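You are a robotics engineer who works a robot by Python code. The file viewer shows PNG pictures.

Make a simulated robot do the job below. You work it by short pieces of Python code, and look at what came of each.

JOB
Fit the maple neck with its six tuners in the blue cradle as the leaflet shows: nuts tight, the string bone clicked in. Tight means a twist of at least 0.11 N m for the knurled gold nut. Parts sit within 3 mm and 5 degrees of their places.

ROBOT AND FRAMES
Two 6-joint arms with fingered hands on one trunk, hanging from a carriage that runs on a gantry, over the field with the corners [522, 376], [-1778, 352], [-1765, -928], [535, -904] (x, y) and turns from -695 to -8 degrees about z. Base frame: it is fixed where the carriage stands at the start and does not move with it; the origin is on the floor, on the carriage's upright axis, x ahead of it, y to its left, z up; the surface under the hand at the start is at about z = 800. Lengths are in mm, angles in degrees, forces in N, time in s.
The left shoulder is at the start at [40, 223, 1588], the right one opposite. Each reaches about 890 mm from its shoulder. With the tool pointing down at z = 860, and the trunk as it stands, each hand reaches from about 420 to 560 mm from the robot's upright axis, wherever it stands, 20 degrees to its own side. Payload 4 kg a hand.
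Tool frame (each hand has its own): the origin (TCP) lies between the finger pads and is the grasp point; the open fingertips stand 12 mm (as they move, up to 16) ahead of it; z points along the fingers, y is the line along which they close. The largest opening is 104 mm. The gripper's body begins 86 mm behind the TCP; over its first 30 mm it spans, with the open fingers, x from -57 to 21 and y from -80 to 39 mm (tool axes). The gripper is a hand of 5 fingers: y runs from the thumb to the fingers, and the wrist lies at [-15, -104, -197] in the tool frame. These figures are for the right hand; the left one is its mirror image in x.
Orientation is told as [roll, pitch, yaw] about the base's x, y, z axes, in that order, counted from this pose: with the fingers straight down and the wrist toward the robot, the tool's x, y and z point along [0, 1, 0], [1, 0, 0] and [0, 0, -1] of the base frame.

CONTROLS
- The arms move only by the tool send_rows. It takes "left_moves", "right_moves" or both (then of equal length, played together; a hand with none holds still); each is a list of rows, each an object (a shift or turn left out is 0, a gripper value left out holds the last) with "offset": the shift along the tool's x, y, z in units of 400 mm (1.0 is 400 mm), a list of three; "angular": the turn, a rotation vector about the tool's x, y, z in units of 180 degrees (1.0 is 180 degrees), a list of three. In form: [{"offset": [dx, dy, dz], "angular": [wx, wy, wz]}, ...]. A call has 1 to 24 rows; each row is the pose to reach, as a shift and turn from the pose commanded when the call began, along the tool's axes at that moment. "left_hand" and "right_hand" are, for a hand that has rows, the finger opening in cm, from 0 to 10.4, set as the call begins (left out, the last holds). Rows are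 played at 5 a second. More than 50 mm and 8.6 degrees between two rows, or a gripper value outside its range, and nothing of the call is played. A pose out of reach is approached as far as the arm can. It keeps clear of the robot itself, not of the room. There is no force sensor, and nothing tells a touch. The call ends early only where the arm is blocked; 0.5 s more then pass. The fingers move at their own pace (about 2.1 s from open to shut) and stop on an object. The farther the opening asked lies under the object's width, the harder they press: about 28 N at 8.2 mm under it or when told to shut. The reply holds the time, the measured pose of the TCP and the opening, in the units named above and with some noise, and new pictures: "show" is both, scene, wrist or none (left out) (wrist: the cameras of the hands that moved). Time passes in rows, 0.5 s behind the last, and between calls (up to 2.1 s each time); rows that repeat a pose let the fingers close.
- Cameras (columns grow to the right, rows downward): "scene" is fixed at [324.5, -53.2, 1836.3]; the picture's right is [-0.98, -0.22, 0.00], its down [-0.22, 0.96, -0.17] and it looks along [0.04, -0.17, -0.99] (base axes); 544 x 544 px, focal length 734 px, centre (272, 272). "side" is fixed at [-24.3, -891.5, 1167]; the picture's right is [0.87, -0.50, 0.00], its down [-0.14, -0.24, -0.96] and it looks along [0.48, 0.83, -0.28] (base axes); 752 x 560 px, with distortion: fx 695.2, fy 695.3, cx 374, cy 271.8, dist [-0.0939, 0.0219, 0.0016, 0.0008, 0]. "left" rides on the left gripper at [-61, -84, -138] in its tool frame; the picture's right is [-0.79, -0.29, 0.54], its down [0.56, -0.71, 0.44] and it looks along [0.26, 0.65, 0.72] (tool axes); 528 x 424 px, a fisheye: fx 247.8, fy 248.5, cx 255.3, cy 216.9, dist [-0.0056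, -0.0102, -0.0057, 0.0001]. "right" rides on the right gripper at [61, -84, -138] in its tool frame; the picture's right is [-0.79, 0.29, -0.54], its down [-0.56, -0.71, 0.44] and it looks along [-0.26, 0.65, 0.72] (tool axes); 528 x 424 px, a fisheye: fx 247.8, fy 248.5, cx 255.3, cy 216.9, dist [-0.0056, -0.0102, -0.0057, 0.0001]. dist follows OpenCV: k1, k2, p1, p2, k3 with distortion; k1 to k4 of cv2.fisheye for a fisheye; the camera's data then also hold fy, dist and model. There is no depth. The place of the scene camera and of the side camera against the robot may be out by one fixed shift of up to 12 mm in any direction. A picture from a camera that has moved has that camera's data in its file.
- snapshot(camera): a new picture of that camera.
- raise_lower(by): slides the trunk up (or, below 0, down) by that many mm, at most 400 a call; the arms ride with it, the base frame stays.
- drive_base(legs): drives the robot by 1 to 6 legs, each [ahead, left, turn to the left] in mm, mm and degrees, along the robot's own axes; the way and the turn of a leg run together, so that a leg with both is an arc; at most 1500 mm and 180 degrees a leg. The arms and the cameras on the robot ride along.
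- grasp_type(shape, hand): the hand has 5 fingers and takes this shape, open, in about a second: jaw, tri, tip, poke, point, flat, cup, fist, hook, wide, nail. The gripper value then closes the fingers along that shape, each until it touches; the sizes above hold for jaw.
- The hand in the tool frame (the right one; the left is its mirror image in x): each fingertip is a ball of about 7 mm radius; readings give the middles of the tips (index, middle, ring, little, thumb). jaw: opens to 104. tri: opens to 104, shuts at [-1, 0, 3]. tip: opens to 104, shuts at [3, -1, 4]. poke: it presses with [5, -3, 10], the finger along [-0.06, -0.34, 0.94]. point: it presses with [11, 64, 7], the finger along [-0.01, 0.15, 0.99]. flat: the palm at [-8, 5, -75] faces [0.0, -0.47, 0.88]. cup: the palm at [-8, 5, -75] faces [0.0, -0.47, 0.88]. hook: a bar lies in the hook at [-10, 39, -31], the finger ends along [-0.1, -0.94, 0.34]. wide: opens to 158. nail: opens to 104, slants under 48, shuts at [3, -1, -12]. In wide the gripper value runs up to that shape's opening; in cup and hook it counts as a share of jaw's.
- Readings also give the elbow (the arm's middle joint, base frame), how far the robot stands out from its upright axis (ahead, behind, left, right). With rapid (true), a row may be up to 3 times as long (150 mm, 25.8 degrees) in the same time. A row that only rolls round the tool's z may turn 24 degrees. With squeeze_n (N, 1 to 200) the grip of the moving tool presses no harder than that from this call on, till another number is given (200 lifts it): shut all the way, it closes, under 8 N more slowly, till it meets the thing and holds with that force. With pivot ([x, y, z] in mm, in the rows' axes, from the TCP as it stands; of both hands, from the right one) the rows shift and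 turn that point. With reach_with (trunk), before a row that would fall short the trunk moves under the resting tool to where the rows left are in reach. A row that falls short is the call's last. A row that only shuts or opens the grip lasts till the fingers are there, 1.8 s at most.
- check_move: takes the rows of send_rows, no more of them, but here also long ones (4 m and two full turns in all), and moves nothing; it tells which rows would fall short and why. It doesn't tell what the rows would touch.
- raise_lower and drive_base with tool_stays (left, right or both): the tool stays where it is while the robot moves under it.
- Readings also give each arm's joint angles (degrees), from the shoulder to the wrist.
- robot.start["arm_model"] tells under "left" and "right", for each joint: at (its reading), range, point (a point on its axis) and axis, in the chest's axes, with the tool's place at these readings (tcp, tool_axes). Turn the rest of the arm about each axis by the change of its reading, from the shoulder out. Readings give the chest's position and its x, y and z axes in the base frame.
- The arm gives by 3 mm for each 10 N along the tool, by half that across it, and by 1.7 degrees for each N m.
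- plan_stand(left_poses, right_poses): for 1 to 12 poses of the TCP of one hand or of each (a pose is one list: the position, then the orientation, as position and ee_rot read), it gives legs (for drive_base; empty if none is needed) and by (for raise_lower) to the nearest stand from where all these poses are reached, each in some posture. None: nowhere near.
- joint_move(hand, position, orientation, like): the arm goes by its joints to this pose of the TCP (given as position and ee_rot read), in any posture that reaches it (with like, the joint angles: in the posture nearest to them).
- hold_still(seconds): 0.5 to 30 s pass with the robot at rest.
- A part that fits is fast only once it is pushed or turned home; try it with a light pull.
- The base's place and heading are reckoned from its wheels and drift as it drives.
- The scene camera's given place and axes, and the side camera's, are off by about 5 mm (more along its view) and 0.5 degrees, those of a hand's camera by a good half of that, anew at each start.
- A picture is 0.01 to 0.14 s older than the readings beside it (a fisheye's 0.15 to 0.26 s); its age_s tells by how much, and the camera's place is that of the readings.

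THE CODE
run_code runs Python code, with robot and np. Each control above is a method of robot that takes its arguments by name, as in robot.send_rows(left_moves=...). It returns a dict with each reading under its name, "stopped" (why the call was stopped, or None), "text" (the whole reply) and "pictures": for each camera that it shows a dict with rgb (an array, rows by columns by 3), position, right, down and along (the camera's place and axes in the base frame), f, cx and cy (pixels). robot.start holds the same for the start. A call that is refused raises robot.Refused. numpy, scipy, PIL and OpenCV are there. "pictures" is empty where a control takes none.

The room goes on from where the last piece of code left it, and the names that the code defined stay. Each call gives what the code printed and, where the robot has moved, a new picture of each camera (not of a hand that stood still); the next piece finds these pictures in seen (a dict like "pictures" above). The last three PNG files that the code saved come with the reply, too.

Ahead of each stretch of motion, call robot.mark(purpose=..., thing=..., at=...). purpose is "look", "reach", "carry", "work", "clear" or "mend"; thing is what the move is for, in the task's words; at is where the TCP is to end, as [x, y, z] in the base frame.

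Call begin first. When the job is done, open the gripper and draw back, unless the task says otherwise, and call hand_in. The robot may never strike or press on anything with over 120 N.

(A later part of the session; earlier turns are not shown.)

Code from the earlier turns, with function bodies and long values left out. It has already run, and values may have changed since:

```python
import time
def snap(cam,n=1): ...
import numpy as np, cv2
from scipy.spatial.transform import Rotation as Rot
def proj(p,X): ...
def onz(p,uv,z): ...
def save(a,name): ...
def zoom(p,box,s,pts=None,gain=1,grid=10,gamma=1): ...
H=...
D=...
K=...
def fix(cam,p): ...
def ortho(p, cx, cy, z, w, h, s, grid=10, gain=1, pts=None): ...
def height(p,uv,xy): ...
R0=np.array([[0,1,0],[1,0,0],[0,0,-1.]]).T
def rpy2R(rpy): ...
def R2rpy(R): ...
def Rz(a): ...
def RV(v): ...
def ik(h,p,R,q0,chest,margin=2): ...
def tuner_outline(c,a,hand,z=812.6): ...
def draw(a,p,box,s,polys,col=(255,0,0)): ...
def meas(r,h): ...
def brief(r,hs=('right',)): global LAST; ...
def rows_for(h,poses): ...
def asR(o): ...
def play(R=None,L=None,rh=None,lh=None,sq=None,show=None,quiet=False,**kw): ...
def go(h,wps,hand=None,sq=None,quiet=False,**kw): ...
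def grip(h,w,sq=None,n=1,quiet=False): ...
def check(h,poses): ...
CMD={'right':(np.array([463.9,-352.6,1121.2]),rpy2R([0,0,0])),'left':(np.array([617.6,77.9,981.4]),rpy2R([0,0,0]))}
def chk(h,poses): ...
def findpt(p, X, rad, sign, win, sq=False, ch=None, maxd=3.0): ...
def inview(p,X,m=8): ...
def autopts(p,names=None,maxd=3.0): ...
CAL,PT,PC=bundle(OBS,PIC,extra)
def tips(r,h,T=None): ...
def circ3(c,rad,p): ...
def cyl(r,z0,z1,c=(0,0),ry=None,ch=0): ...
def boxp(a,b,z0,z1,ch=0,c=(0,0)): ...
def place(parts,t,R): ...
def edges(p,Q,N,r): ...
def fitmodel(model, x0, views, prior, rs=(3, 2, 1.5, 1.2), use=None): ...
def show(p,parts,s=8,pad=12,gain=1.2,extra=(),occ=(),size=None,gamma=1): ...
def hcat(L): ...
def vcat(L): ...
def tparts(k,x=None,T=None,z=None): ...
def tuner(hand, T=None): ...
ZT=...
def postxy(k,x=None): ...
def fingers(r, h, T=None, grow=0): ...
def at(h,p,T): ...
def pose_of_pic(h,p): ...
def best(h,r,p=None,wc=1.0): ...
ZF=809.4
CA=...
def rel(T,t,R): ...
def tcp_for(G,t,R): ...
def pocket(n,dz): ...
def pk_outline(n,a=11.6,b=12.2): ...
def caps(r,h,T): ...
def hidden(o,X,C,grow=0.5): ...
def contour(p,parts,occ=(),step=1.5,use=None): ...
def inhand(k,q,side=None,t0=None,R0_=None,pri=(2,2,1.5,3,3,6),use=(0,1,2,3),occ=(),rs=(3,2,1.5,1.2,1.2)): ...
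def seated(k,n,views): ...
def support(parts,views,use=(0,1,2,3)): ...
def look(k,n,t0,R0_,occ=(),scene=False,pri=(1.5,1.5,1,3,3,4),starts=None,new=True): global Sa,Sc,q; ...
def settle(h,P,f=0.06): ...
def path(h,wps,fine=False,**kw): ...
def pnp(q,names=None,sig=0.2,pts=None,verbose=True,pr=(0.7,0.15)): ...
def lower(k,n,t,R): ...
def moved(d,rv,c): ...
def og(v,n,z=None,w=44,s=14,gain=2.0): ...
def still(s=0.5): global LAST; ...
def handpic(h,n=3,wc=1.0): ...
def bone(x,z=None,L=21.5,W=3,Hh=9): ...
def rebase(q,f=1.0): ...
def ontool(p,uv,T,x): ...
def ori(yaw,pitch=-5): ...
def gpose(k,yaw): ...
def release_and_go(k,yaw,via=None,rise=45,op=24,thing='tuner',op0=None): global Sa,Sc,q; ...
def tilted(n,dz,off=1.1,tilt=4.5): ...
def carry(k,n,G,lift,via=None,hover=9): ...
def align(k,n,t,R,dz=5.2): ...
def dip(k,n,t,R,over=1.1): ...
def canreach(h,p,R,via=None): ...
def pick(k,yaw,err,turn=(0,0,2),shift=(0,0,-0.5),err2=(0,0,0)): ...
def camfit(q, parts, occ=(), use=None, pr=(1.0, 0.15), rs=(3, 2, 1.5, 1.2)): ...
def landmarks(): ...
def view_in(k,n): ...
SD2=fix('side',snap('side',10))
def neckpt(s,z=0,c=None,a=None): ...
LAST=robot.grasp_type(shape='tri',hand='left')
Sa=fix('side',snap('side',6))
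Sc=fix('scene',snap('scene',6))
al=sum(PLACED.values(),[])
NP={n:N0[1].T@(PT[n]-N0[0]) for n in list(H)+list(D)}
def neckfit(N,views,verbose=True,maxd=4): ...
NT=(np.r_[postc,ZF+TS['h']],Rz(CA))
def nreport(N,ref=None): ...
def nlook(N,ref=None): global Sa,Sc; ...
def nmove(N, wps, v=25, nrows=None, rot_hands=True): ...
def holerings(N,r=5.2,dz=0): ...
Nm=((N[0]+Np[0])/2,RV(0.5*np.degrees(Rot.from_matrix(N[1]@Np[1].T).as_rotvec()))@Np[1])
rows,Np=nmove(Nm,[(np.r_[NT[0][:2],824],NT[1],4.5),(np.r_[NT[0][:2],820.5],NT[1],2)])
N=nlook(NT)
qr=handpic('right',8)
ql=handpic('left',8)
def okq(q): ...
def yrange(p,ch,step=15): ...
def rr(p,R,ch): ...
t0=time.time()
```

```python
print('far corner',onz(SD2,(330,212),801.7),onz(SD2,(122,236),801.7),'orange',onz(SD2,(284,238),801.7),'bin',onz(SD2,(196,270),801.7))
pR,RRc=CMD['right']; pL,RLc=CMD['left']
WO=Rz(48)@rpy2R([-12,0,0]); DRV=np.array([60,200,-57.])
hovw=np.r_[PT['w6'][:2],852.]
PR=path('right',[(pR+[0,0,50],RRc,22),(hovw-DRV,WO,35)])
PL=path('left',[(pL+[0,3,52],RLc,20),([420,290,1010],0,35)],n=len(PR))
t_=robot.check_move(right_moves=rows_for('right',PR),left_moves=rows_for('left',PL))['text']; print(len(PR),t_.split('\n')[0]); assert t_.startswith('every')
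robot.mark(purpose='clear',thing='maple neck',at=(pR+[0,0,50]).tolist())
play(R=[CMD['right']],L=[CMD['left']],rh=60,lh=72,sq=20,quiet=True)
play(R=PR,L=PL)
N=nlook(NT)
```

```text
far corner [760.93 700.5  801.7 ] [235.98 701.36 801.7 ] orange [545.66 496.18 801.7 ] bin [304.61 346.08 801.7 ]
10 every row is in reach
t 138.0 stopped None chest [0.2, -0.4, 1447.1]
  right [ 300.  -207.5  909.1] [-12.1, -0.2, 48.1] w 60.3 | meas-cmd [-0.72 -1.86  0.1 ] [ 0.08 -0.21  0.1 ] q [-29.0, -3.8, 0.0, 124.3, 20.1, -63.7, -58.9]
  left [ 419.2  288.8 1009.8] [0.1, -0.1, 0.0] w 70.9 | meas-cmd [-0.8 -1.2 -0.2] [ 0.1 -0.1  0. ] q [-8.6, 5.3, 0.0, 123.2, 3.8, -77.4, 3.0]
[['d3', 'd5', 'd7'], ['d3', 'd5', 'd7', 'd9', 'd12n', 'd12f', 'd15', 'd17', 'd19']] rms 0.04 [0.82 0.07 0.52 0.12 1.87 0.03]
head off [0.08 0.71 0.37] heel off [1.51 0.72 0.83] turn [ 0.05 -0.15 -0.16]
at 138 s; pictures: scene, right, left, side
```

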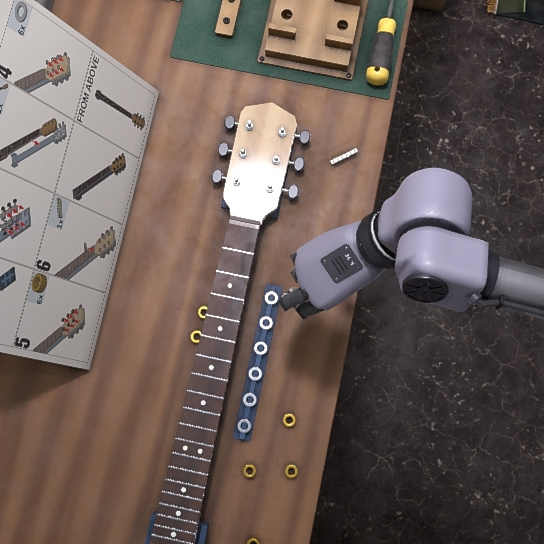

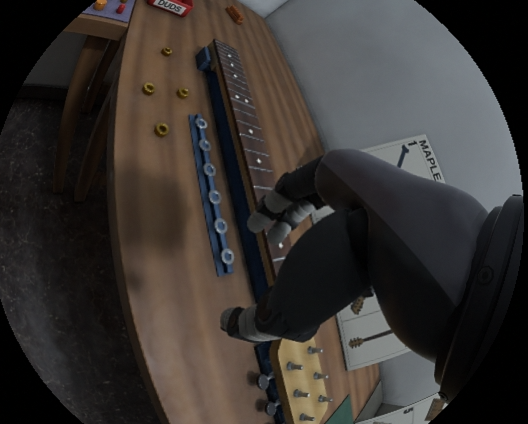

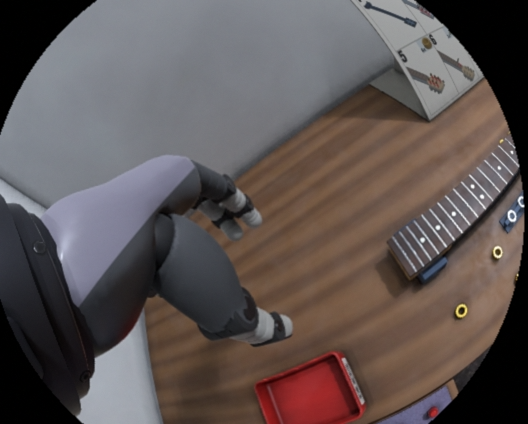

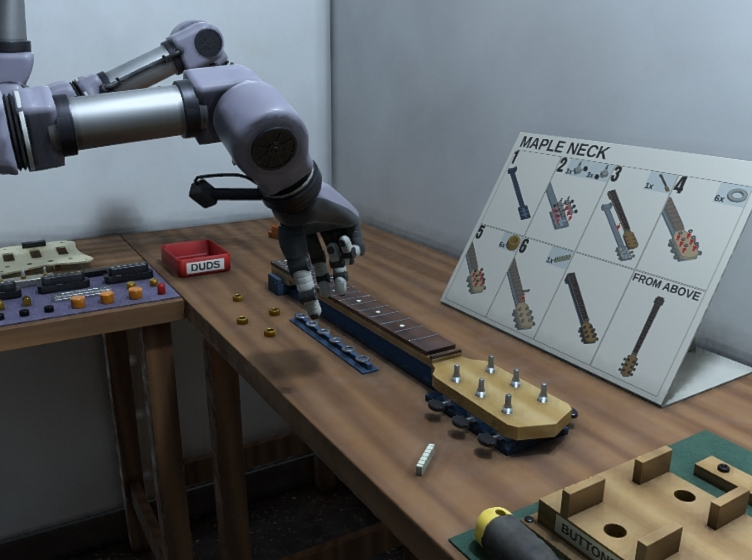

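```python
Sa=fix('side',snap('side',10)); Sc=fix('scene',snap('scene',10)); Sa0,Sc0=Sa,Sc
ql=handpic('left',4); qr=handpic('right',6)
PT0=dict(PT)
NF=(NT[0]+[0.0,0.7,0.5],Rz(CA-0.15))
for n in D: PT[n]=NF[0]+NF[1]@NP[n]
for n in list(H)+list(K): PT.pop(n,None)
ZH=NF[0][2]+NP['hF1'][2]; print('head top',ZH)
def postparts(xy,dz=0): return [cyl(3.0,ZF+31.4+dz,ZF+44.7+dz,xy,ch=0.8),cyl(4.85,ZH,ZF+31.4+dz,xy,ch=0.8)]
PO={}
for n in H:
    xy0=(NF[0]+NF[1]@NP[n])[:2]
    x,s_,e=fitmodel(lambda x:postparts(x[:2],x[2]),np.r_[xy0,0],[(Sa,[]),(Sc,[]),(qr,[])][:2],[0.6,0.6,0.5],rs=(1.5,1.2,1)); PO[n[1:]]=x[:2]; print(n,x,x[:2]-xy0,s_)
allp=sum([postparts(v) for v in PO.values()],[])
save(hcat([show(Sa,allp,6,pad=8,gamma=0.8),show(Sc,allp,7,pad=8,gain=0.9)]),'a.png')
robot.mark(purpose='reach',thing='washer',at=np.r_[PT['w6'][:2],817].tolist())
r=robot.grasp_type(shape='tip',hand='right'); print(r['right_fingertips'])
r=robot.drive_base(legs=[[60,200,0]]); print(r['text'])
```

```text
head top 834.9013685664451
hF1 [ 446.41 -417.28   -0.2 ] [-0.18 -0.72] [0.18 0.19 0.3 ]
hF2 [ 446.37 -374.55   -0.36] [ 0.06 -0.03] [0.22 0.24 0.28]
hF3 [ 445.86 -332.64   -0.5 ] [-0.16 -0.16] [0.21 0.26 0.31]
hN1 [ 398.57 -417.69   -0.18] [-0.03 -0.59] [0.17 0.19 0.27]
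hN2 [ 398.48 -375.18   -0.33] [ 0.08 -0.21] [0.19 0.22 0.29]
hN3 [ 398.03 -332.86   -0.17] [0.03 0.03] [0.23 0.27 0.31]
[[10.8, 57.0, 2.5], [-10.0, -4.8, -45.1], [-25.0, -7.5, -55.0], [-41.6, -10.9, -61.4], [0.8, -58.9, 1.8]]
clock: 140.8
left_position: [480.7, 485.8, 1009.0]
left_ee_rot: [0.1, -0.1, -0.1]
left_gripper_width: 70.9
left_shape: tri
left_fingertips: [[-8.8, 43.5, 4.6], [9.7, 42.8, 4.5], [26.2, -7.3, -56.4], [41.6, -9.9, -61.5], [0.7, -44.3, 2.6]]
left_joint angles: [-8.6, 5.2, 0.0, 123.2, 3.7, -77.4, 3.0]
left_elbow: [80.5, 451.7, 1102.4]
right_position: [360.9, -9.7, 909.0]
right_ee_rot: [-12.1, -0.2, 47.8]
right_gripper_width: 98.0
right_shape: tip
right_fingertips: [[10.8, 57.0, 2.5], [-10.3, -4.7, -47.5], [-25.0, -7.5, -55.0], [-41.6, -10.9, -61.4], [-0.2, -60.1, 0.3]]
right_joint angles: [-28.9, -3.8, 0.0, 124.2, 20.1, -63.8, -58.7]
right_elbow: [-37.8, -1.5, 1130.1]
trunk travel left (down, up): [-620.0, 180.0]
robot x, y, heading: [57.7, 196.5, -0.1]
stands out: [491.0, 160.0, 351.0, 317.0]
chest position: [61.3, 198.0, 1447.1]
chest axes: [[1.0, -0.0017, 0.0001], [0.0017, 1.0, 0.0003], [-0.0001, -0.0003, 1.0]]
at 141 s; pictures: scene, right, left, side, a.png
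```

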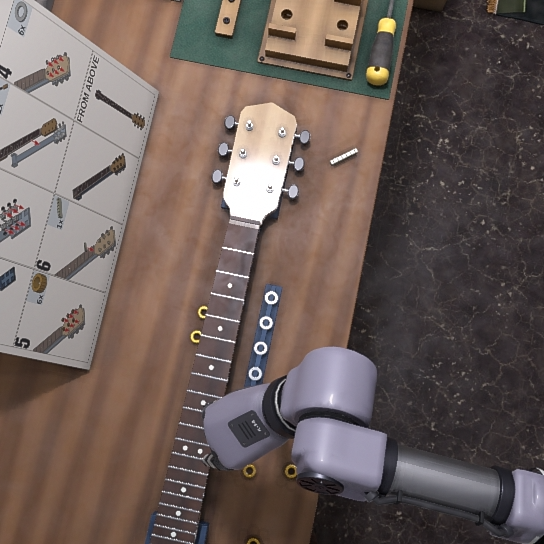

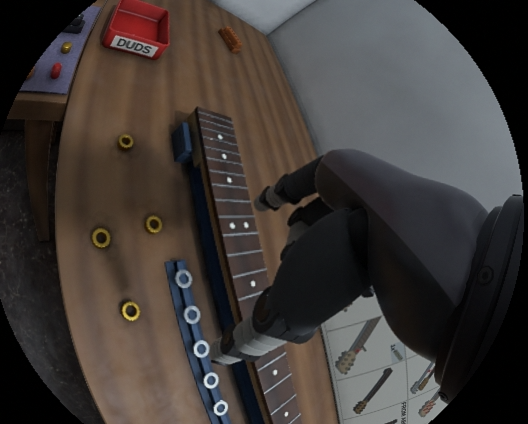

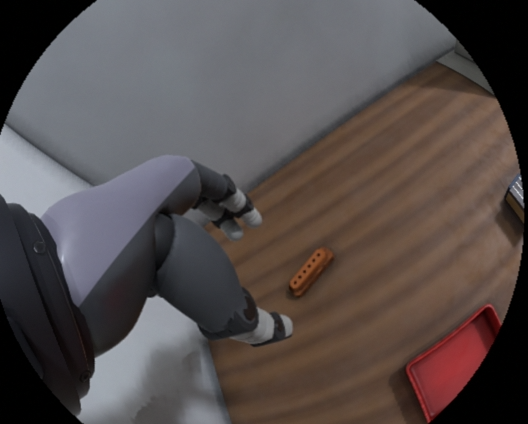

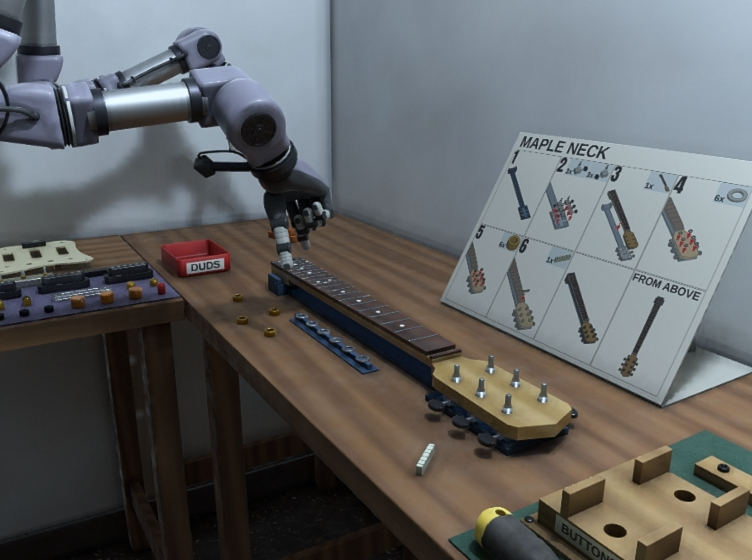

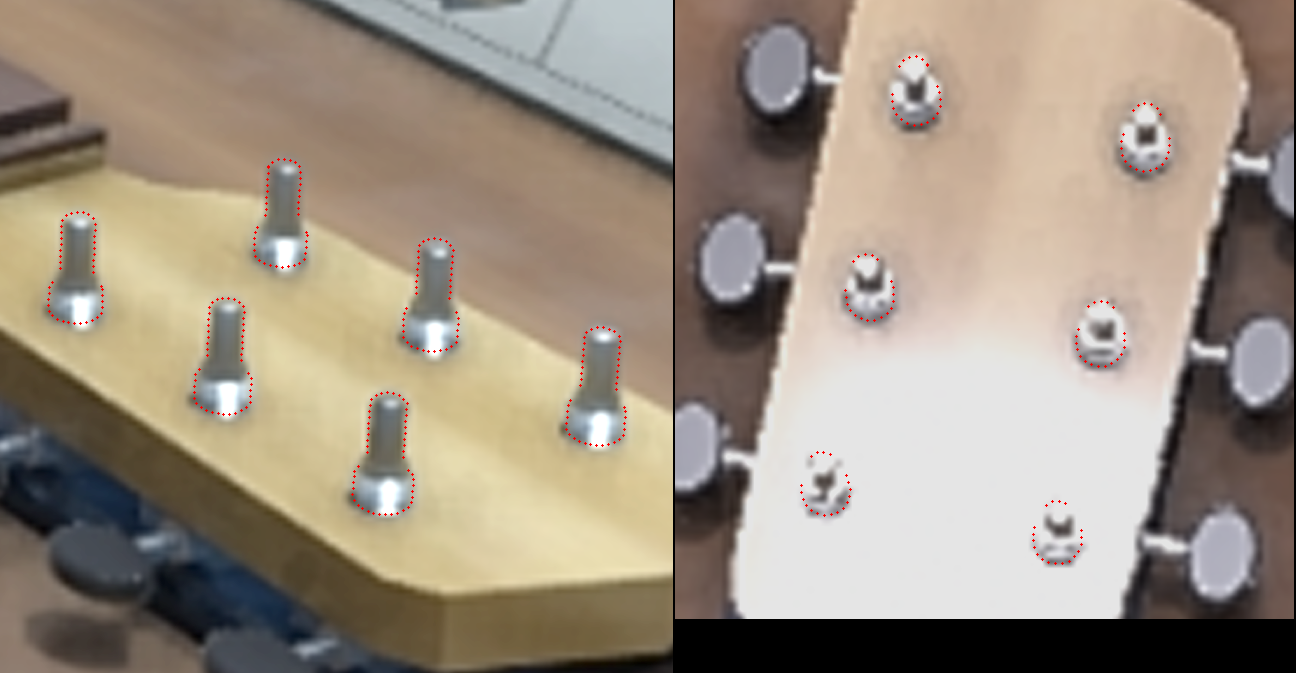

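```python
import inspect
LAST=r
CH=np.array([61.0,197.5,1447.2])
def shift_cmd(d,a=0,c=(0,0,0)):
    for h in CMD:
        p,R=CMD[h]; CMD[h]=(Rz(a)@(p-np.array(c))+np.array(c)+np.array(d,float),Rz(a)@R)
shift_cmd([60.6,196.5,0],-0.1)
print(CMD['right'][0],CMD['left'][0])
q=handpic('right',3); q2=pnp(q,['d'])
Sa=fix('side',snap('side',3)); Sc=fix('scene',snap('scene',3))
save(np.clip(255*(q['rgb']/255.)**0.8,0,255),'a.png'); save(zoom(Sc,(100,100,444,444),3,grid=20),'b.png'); save(Sa['rgb'],'c.png')
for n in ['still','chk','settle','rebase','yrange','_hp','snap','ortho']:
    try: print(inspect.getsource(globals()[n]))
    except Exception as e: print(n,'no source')
```

```text
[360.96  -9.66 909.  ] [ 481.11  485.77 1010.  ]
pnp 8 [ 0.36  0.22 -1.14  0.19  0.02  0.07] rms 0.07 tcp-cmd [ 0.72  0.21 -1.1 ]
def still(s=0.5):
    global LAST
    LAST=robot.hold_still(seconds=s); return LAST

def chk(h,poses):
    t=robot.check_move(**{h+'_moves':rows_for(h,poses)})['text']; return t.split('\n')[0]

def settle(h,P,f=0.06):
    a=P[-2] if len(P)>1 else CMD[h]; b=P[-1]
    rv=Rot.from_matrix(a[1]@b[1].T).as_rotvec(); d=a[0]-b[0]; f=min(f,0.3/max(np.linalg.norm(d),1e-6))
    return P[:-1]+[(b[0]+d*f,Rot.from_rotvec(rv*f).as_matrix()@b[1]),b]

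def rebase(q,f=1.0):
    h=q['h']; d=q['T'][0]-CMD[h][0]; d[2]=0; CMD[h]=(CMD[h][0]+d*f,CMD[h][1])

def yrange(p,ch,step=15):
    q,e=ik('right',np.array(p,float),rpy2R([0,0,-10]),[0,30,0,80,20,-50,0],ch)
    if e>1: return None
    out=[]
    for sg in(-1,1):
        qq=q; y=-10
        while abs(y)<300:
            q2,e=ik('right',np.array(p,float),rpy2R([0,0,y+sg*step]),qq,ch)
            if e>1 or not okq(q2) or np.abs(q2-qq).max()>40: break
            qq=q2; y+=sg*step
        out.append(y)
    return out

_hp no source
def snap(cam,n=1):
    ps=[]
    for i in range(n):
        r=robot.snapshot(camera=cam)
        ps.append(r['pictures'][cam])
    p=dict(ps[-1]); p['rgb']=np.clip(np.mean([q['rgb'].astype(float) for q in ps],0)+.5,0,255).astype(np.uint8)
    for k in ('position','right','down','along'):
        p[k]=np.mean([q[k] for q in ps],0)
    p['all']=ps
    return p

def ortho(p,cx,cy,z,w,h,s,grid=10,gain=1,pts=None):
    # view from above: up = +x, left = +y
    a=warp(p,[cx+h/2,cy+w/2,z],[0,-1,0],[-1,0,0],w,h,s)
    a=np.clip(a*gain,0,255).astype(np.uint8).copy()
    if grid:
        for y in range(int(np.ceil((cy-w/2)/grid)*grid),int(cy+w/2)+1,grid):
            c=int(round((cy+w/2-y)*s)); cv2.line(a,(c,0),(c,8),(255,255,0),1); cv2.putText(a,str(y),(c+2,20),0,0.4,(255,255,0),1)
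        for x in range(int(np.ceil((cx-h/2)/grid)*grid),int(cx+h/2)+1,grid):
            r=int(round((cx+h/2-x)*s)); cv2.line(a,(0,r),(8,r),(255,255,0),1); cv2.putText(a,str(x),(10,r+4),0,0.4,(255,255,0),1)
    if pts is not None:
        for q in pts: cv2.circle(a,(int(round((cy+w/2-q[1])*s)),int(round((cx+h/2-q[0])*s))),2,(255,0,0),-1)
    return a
at 144 s; pictures: a.png, b.png, c.png
```

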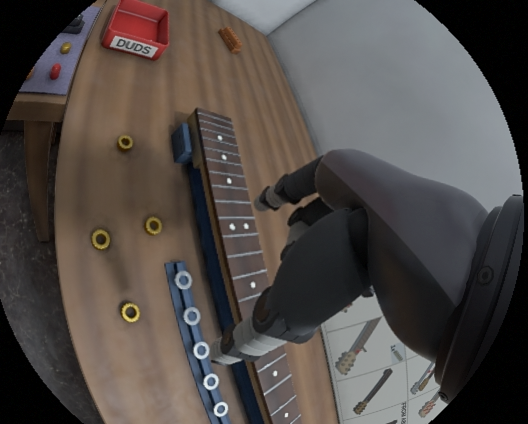

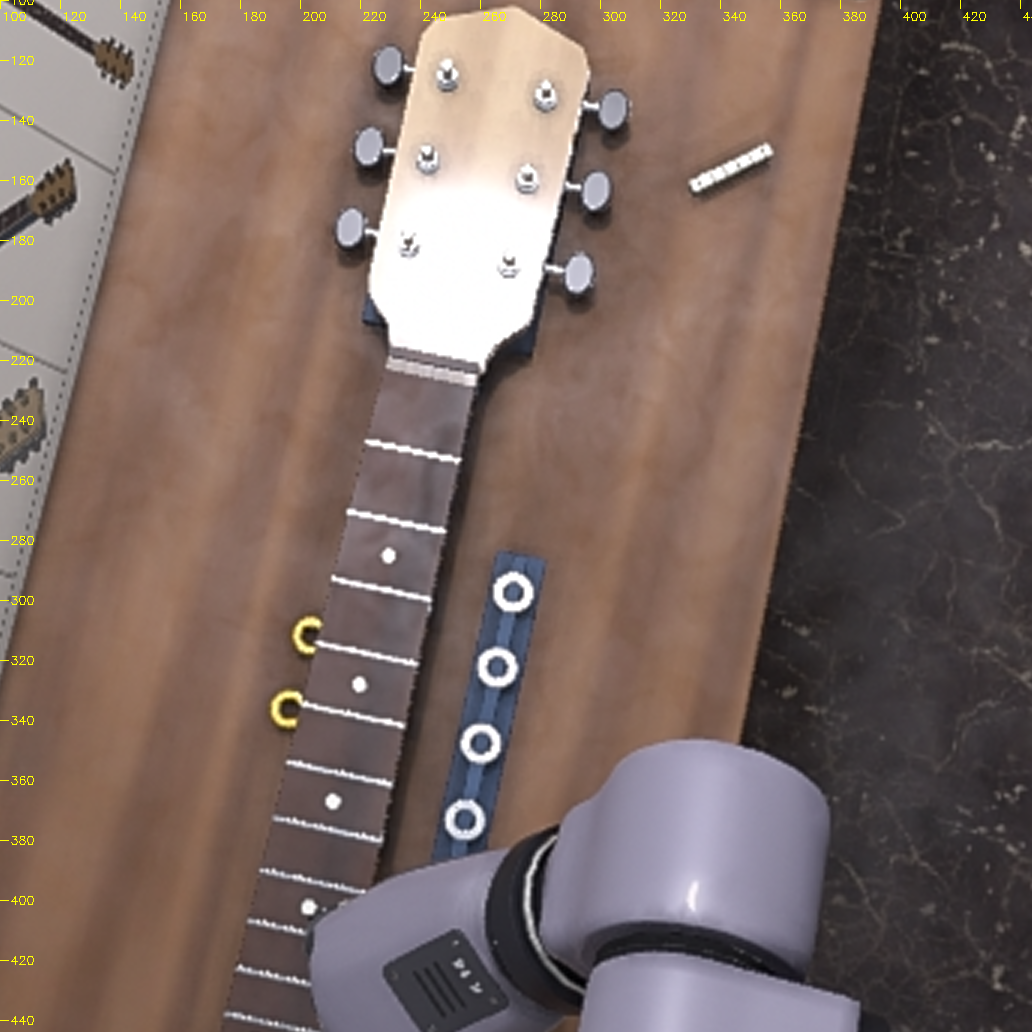

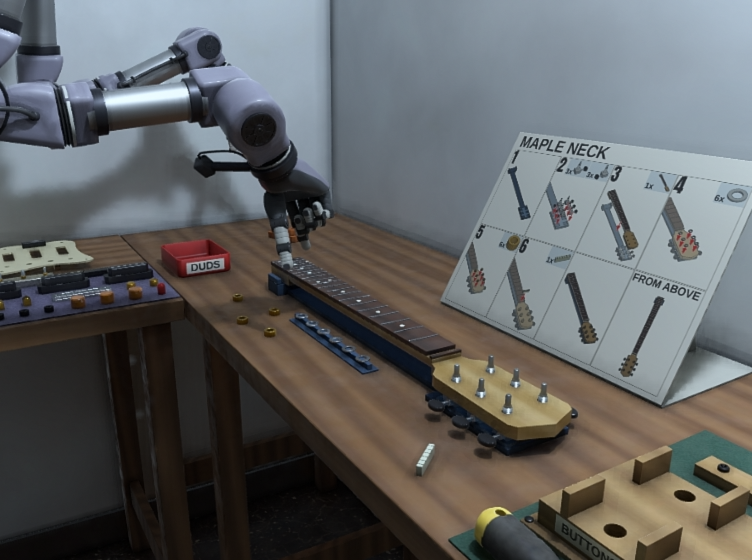

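```python
rebase(q2); print(CMD['right'][0])
Q0=q2
occ=caps(LAST,'right',q2['T'])
def washer(x,R=np.eye(3),r=9.2,t=2.2): return [cyl(r,-t/2,t/2)@R.T+np.array(x[:3])]
ims=[]
WF={}
for k in ['w6','w5','w3','w2']:
    x0=np.r_[PT[k][:2],812.8,9.2]
    x,sd,rms=fitmodel(lambda x:washer(x,r=x[3]),x0,[(q2,occ),(Sa,())],[1.5,1.5,0.7,0.3],rs=(2,1.5,1.2))
    print(k,x,x-x0,sd,rms); WF[k]=x
    ims.append(vcat([show(q2,washer(x,r=x[3]),s=10,size=34,gain=1.1),show(Sa,washer(x,r=x[3]),s=14,size=24,gain=1.4)]))
save(hcat(ims),'a.png')
save(ortho(q2,362,-20,813,110,70,10,gain=1.4),'b.png')
```

```text
[361.68  -9.45 909.  ]
w6 [360.71  -5.49 813.28   8.92] [-0.    0.15  0.48 -0.28] [0.19 0.13 0.25 0.09] 0.47933847043115146
w5 [361.22 -41.71 813.14   8.89] [-0.09 -0.21  0.34 -0.31] [0.17 0.13 0.2  0.09] 0.3538269805858267
w3 [ 361.9  -114.07  813.48    8.67] [-0.22 -0.42  0.68 -0.53] [0.29 0.32 0.25 0.18] 0.6325742517612442
w2 [ 362.67 -149.32  813.04    8.94] [ 0.23  0.5   0.24 -0.26] [0.58 1.02 0.48 0.2 ] 0.5142763615706346
at 144 s; pictures: a.png, b.png
```

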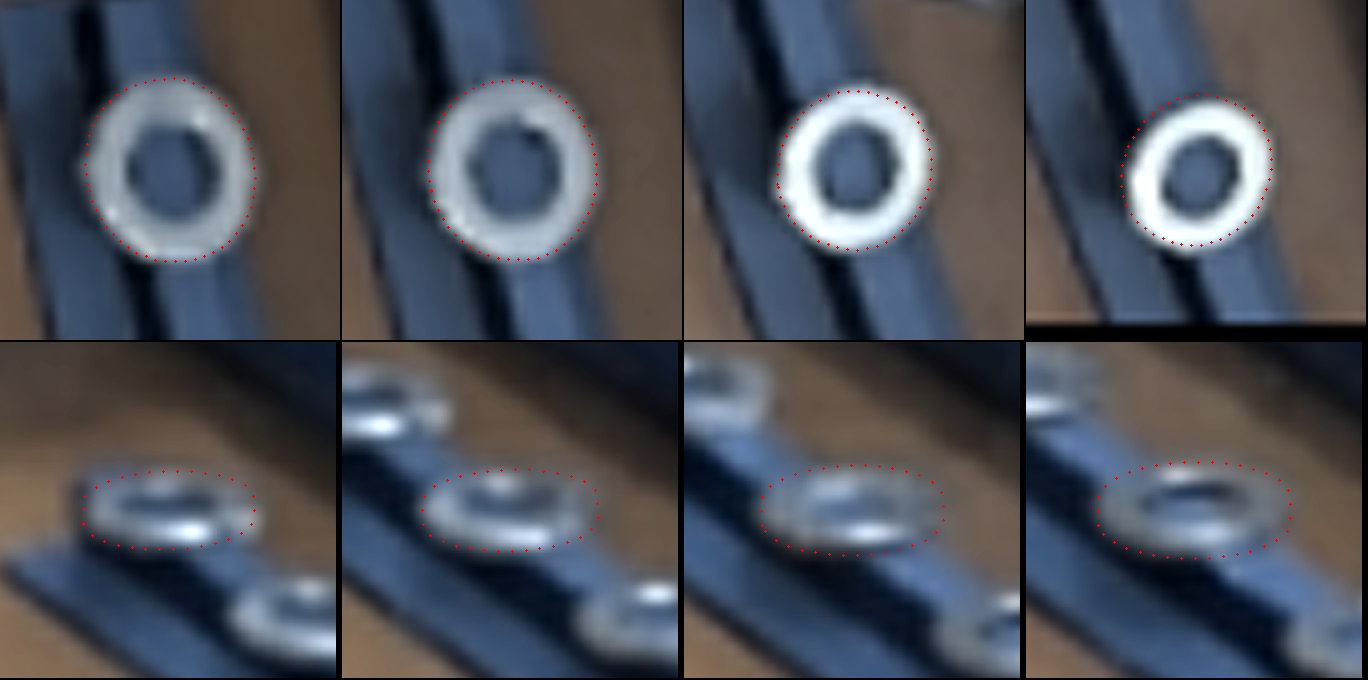

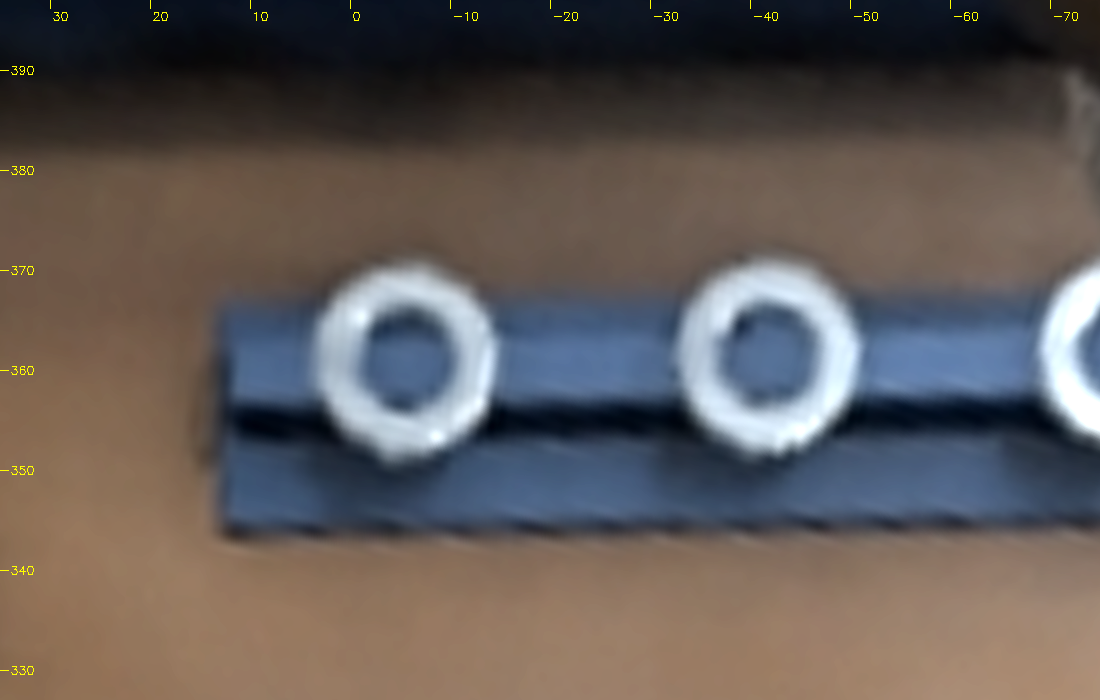

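```python
def gori(a,lean,u,tilt=0):
    # tool orientation with the pinch line u (tool axes) along bearing a, leaning about it toward the tool's +x side
    u=np.array(u,float)/np.linalg.norm(u); zt=np.array([0,0,1.]); zt=zt-u*(u@zt); zt/=np.linalg.norm(zt); xt=np.cross(u,zt)
    B=np.c_[xt,u,zt]
    return Rz(a)@RV([0,-tilt,0])@RV([-lean,0,0])@R0@B.T
def tipmodel(w):
    f=w/98
    I=[np.array([6+4.8*f,6.5+w/2,4]),np.array([6.5+4*f,21.6+w*0.38,-7-f*8]),np.array([7+3*f,36+w*.22,-32-f*6]),np.array([9,33,-75.])]
    Tm=[np.array([0,-7.5-w/2,3]),np.array([0,-16-w*.42,-21]),np.array([0,-26-w*.25,-51.])]
    return I,Tm
def clear_box(P,r,lo,hi):
    d=1e9
    for a,b in zip(P[:-1],P[1:]):
        for f in np.linspace(0,1,12):
            x=a+(b-a)*f; d=min(d,np.linalg.norm(np.maximum(0,np.maximum(lo-x,x-hi)))-r)
    return d
u0=np.array([6.9,31,1.]); c0=np.array([3.4,-0.5,3.5])
CH2=np.array([61,197.5,1390.])
save(ortho(Q0,415,0,846,200,90,6,gain=1.5),'a.png')
for a in(36,42):
  for lean in(20,25,30):
    R=gori(a,lean,u0); W=np.array([360.7,-5.5,813.3]); p=W-R@c0
    I,Tm=tipmodel(26)
    d=clear_box([p+R@x for x in I],7.5,np.array([392.5,-300,828]),np.array([446,200,846.5]))
    q,e=ik('right',p,R,LAST['right_joint angles'],CH2)
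    o=[]
    for k in('F1','N1','F3','N3'):
        q3,e3=ik('right',np.r_[PO[k],845],R,q,CH2); o.append((round(e3,1),np.round(q3[[1,3,5]]).tolist()))
    print(a,lean,R2rpy(R),'neck clr %.1f'%d,q,round(e,1),o)
```

```text
36 20 [-19.22  -5.92  24.77] neck clr -3.2 [-33.99 -16.98   0.   113.68  -0.57 -33.55 -45.52] 0.0 [(np.float64(0.0), [54.0, 81.0, -21.0]), (np.float64(0.0), [61.0, 86.0, -11.0]), (np.float64(0.0), [45.0, 94.0, -22.0]), (np.float64(0.0), [49.0, 98.0, -13.0])]
36 25 [-24.16  -6.87  25.32] neck clr -1.5 [-35.13 -19.39   0.   111.85  -4.33 -27.08 -47.72] 0.0 [(np.float64(0.0), [52.0, 83.0, -16.0]), (np.float64(0.0), [57.0, 88.0, -6.0]), (np.float64(0.0), [43.0, 94.0, -18.0]), (np.float64(0.0), [46.0, 96.0, -10.0])]
36 30 [-29.12  -7.77  25.96] neck clr 0.1 [-36.05 -21.     0.   109.34  -8.72 -20.08 -48.21] 1.2 [(np.float64(0.0), [50.0, 84.0, -11.0]), (np.float64(0.0), [48.0, 73.0, 11.0]), (np.float64(0.0), [40.0, 93.0, -14.0]), (np.float64(0.0), [42.0, 91.0, -5.0])]
42 20 [-19.22  -5.92  30.77] neck clr 0.0 [-33.89 -13.79   0.   115.28   7.26 -36.82 -52.86] 0.0 [(np.float64(0.0), [56.0, 78.0, -26.0]), (np.float64(0.0), [63.0, 82.0, -18.0]), (np.float64(0.0), [49.0, 94.0, -22.0]), (np.float64(0.0), [53.0, 98.0, -13.0])]
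42 25 [-24.16  -6.87  31.32] neck clr 1.9 [-35.21 -16.2    0.   114.03   5.24 -30.72 -56.82] 0.0 [(np.float64(0.0), [56.0, 80.0, -20.0]), (np.float64(0.0), [64.0, 83.0, -12.0]), (np.float64(0.0), [46.0, 94.0, -18.0]), (np.float64(0.0), [50.0, 97.0, -9.0])]
42 30 [-29.12  -7.77  31.96] neck clr 3.6 [-36.36 -18.23   0.   112.42   3.79 -24.3  -60.74] 0.0 [(np.float64(0.0), [55.0, 82.0, -14.0]), (np.float64(0.0), [49.0, 68.0, 20.0]), (np.float64(0.0), [43.0, 94.0, -14.0]), (np.float64(0.0), [45.0, 95.0, -5.0])]
at 144 s; pictures: a.png
```

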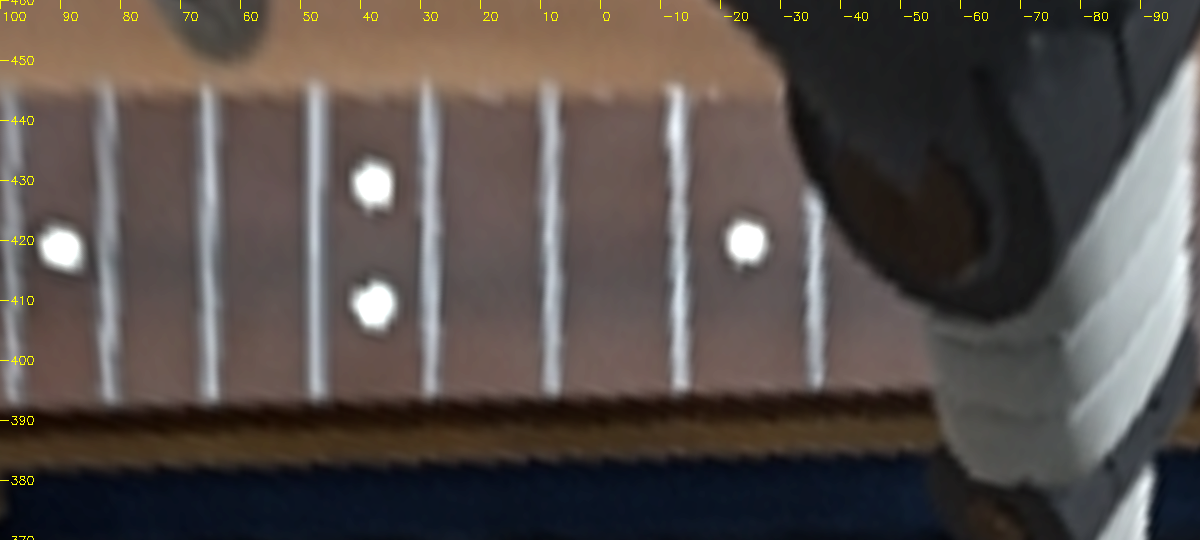

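```python
for k in('w6','w5','w4','w1'):
  for a,lean,tilt in((42,25,0),(44,20,0),(45,18,3),(46,15,4)):
    R=gori(a,lean,u0,tilt); W=np.r_[PT[k][:2],813.3]; p=W-R@c0
    I,Tm=tipmodel(24)
    d=clear_box([p+R@x for x in I],7.5,np.array([393.5+(-5-W[1])*0.023,-300,828]),np.array([446,200,846.2]))
    q,e=ik('right',p,R,LAST['right_joint angles'],CH2)
    print(k,a,lean,tilt,'clr %.1f'%d,q[1].round(1),chk('right',[(p+[0,0,57],R)])[:150])
```

```text
w6 42 25 0 clr 3.3 -16.2 right hand would fall short: row 1 (row 1: the arm would meet the robot's body; short by 19.0 mm and 12.0 degrees; the last pose is in reach with the 
w6 44 20 0 clr 2.5 -12.6 right hand would fall short: row 1 (row 1: the arm would meet the robot's body; short by 11.0 mm and 6.0 degrees; another posture of the arm reaches t
w6 45 18 3 clr 3.7 -9.1 every row is in reach
w6 46 15 4 clr 3.5 -6.2 every row is in reach
w5 42 25 0 clr 3.5 -8.1 every row is in reach
w5 44 20 0 clr 2.7 -4.3 every row is in reach
w5 45 18 3 clr 3.9 -0.8 every row is in reach
w5 46 15 4 clr 3.7 2.3 every row is in reach
w4 42 25 0 clr 4.0 0.0 every row is in reach
w4 44 20 0 clr 3.2 4.1 every row is in reach
w4 45 18 3 clr 4.4 7.6 every row is in reach
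w4 46 15 4 clr 4.2 10.7 every row is in reach
w1 42 25 0 clr 5.2 23.1 every row is in reach
w1 44 20 0 clr 4.4 27.6 every row is in reach
w1 45 18 3 clr 5.6 30.8 every row is in reach
w1 46 15 4 clr 5.4 33.9 every row is in reach
at 147 s; pictures: scene, side
```

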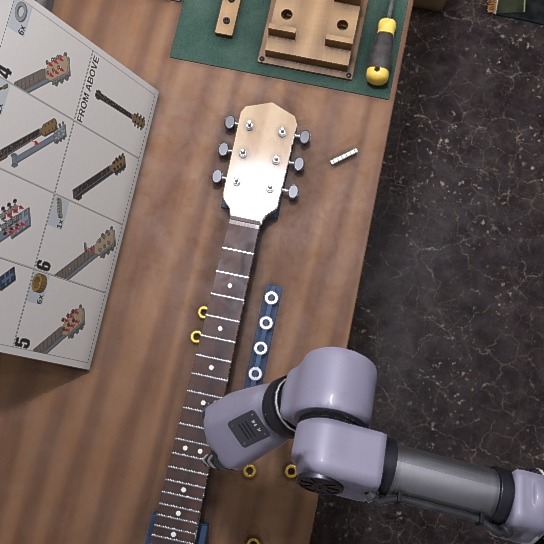

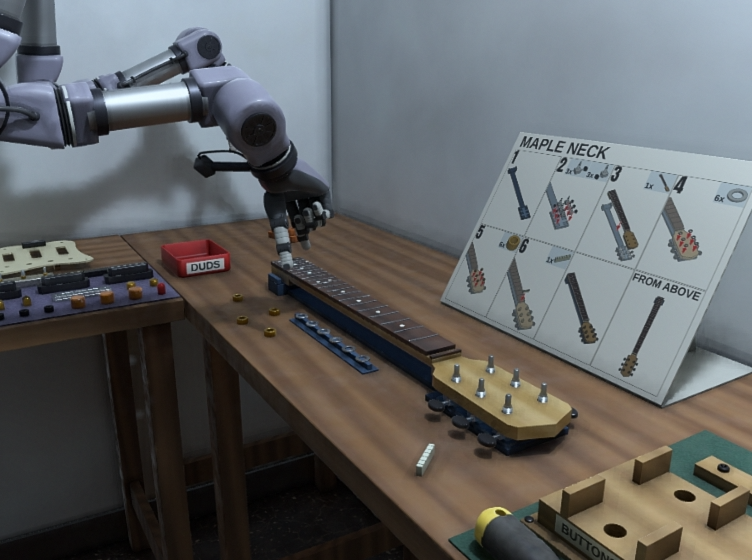

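```python
WA=(44,17,2.5)
R=gori(*WA[:2],u0,WA[2]); W6=np.array([360.7,-5.5,813.3]); p=W6-R@c0
robot.mark(purpose='reach',thing='washer',at=p.tolist())
P=path('right',[(p+[-1.5,0,57+16],R)],n=7)
print(chk('right',P))
r=play(R=P,rh=25)
r=robot.raise_lower(by=-57); shift_cmd([0,0,-57]); CH=CH2.copy(); brief(r)
print(r['right_fingertips'])
still(); q=handpic('right',3); q2=pnp(q,['d'])
Sa=fix('side',snap('side',3))
tp=tips(LAST,'right',q2['T']); print(tp, LAST['right_fingertips'])
save(zoom(q2,(100,150,380,424),4,gamma=0.8,grid=20),'a.png')
uv=proj(Sa,W6); save(zoom(Sa,(uv[0]-50,uv[1]-70,uv[0]+50,uv[1]+30),9,gamma=0.7),'b.png')
```

```text
every row is in reach
t 149.1 stopped None chest [61.4, 198.2, 1447.1]
  right [360.5  -7.6 891.7] [-15.6, -7.8, 33.3] w 24.2 | meas-cmd [ 0.13 -0.09  1.08] [0.14 0.07 0.9 ] q [-34.5, -9.8, 0.0, 120.1, 15.0, -42.5, -53.6]
t 150.3 stopped None chest [61.4, 196.9, 1389.8]
  right [359.7  -7.1 836.2] [-15.6, -7.6, 32.9] w 26.3 | meas-cmd [-0.67  0.41  2.58] [0.04 0.24 0.5 ] q [-34.6, -10.0, 0.0, 120.0, 14.5, -42.3, -53.2]
[[6.9, 19.1, 3.9], [-10.3, -4.7, -47.5], [-25.0, -7.5, -55.0], [-41.6, -10.9, -61.4], [-0.8, -20.4, 3.0]]
pnp 4 [-1.42 -0.29 -0.31  0.03 -0.    0.11] rms 0.11 tcp-cmd [-1.96 -0.44  0.51]
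[[371.93   7.42 831.13]
 [347.46 -11.58 881.58]
 [350.44 -24.09 892.29]
 [354.13 -38.68 902.37]
 [342.58 -20.03 828.75]] [[6.9, 19.1, 3.9], [-10.3, -4.7, -47.5], [-25.0, -7.5, -55.0], [-41.6, -10.9, -61.4], [-0.8, -20.4, 3.0]]
at 151 s; pictures: scene, right, left, side, a.png, b.png
```

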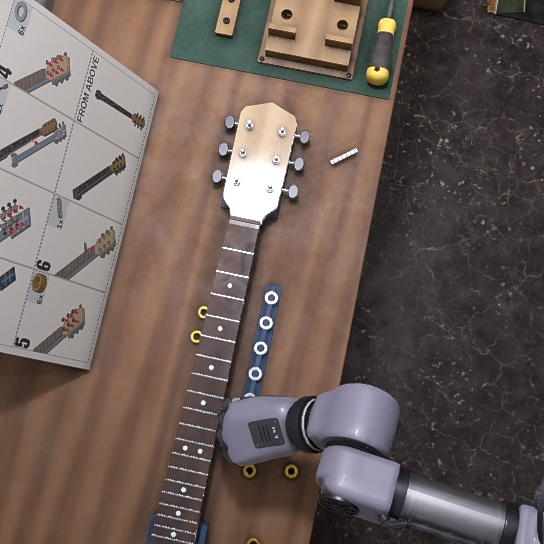

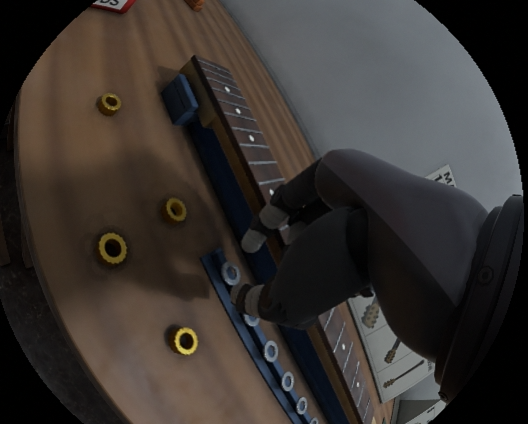

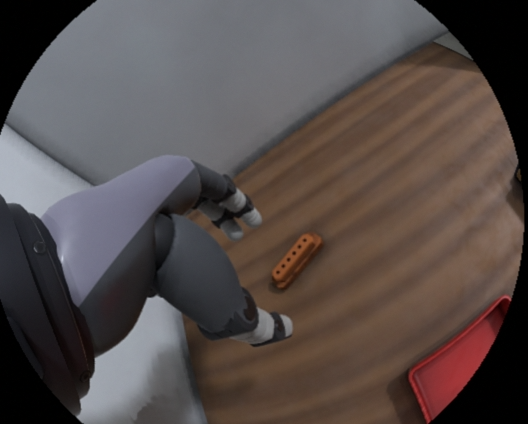

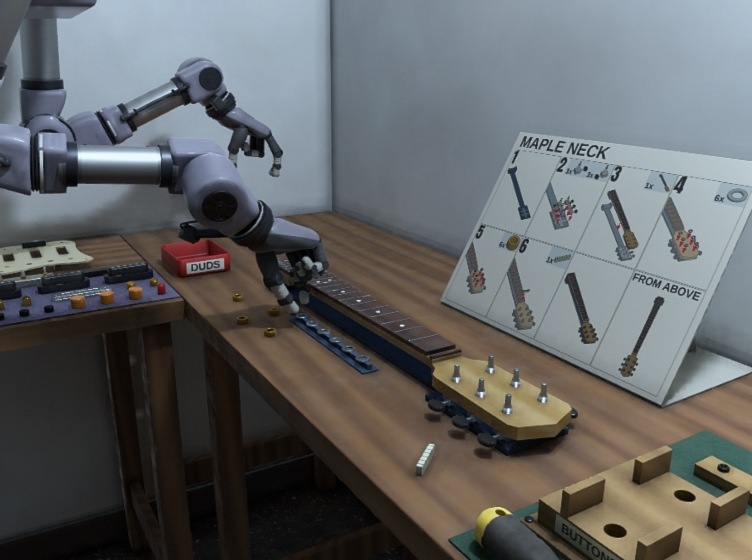

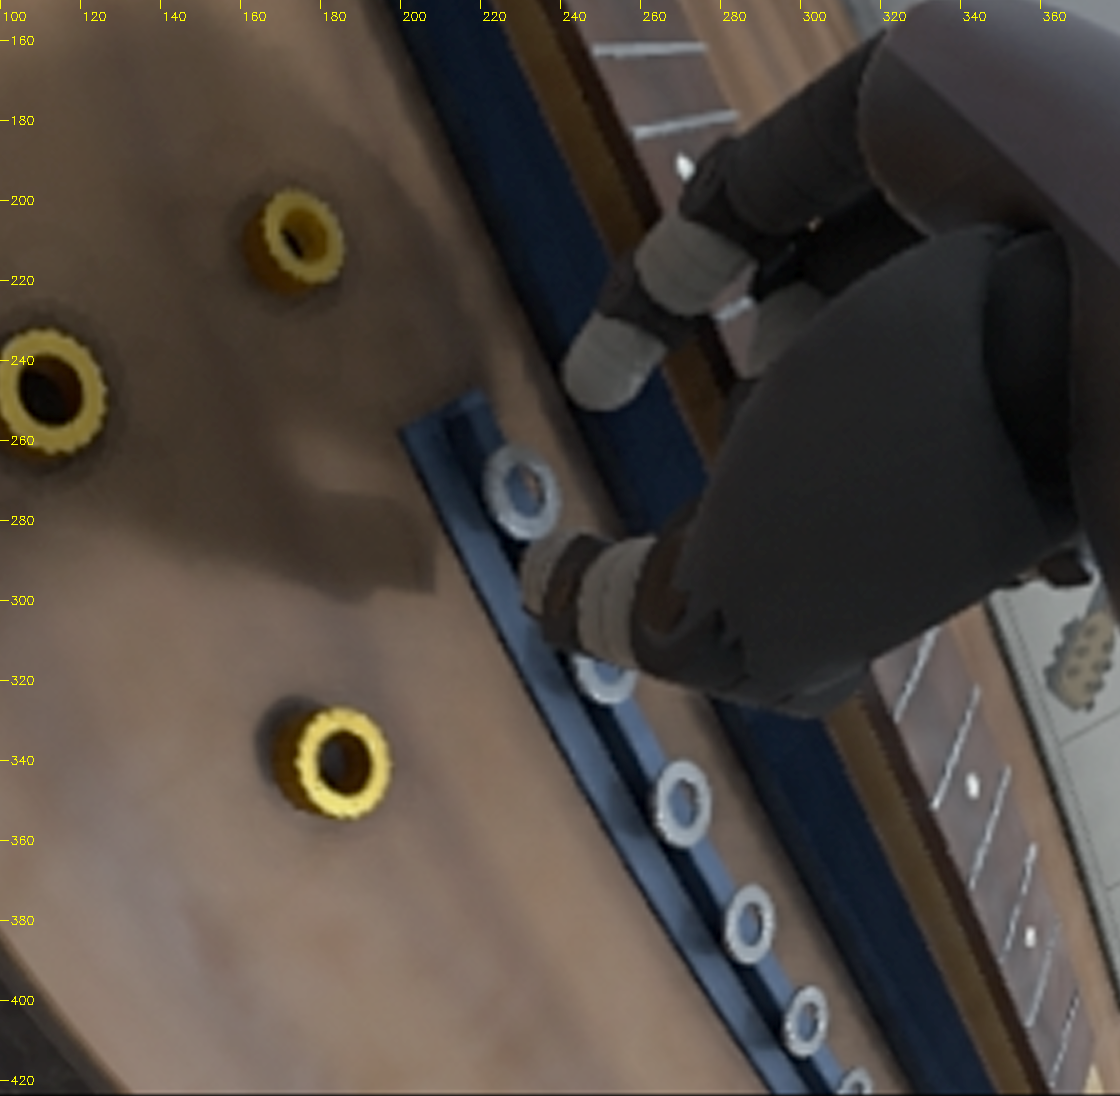

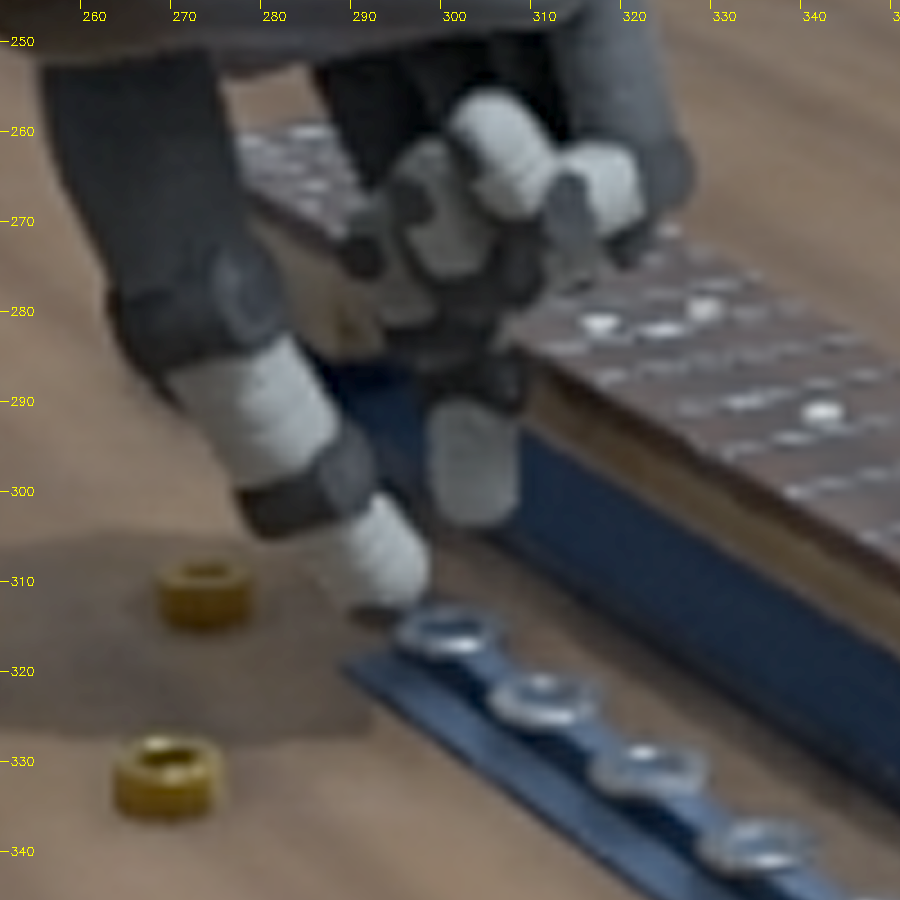

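```python
WP={'w6':[360.7,-5.5],'w5':[361.25,-41.6],'w4':[361.7,-77.7],'w3':[362.1,-113.7],'w2':[362.5,-149.7],'w1':[362.9,-185.7]}
WZ=813.2
def wparts(names): return [cyl(9.0,WZ-1.1,WZ+1.1,WP[k],ch=0.3) for k in names]
def nparts(names): return [cyl(8.4,ZT,809.3,PT[k][:2]) for k in names]
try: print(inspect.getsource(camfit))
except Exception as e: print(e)
occ=caps(LAST,'right',q2['T'])
q3=camfit(q2,wparts(['w6','w4','w3','w2'])+nparts(['n3','n4','n5']),occ)
print(type(q3))
T=q3['T']; tp=tips(LAST,'right',T); print(T[0]-CMD['right'][0],R2rpy(T[1]),(tp[0]+tp[4])/2)
def sph(c,r=6.5):
    a,b=np.meshgrid(np.linspace(0,2*np.pi,24,endpoint=False),np.linspace(-1.4,1.4,11)); return np.c_[(np.cos(a)*np.cos(b)).ravel(),(np.sin(a)*np.cos(b)).ravel(),np.sin(b).ravel()]*r+c
pp=wparts(['w6'])+[sph(tp[0]),sph(tp[4])]
save(hcat([show(q3,pp,s=9,size=90,gamma=0.7),show(Sa,pp,s=14,size=50,gamma=0.7)]),'a.png')
for i in range(4):
    rr_=robot.snapshot(camera='side'); print(rr_.get('right_position'),rr_.get('right_ee_rot'))
```

```text
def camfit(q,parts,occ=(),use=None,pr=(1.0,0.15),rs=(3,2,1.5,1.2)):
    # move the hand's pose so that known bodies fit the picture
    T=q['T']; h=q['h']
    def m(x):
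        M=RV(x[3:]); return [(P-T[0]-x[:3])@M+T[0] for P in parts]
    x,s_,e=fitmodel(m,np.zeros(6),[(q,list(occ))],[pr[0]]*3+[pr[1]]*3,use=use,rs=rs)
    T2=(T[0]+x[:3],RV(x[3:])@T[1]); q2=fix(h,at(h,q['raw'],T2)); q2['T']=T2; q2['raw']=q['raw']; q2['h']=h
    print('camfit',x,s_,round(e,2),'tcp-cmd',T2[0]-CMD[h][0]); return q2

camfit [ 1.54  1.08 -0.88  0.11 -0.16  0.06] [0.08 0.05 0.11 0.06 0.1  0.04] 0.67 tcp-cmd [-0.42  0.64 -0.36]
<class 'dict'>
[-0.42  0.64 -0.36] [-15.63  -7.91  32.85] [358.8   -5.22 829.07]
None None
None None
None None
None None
at 151 s; pictures: a.png
```

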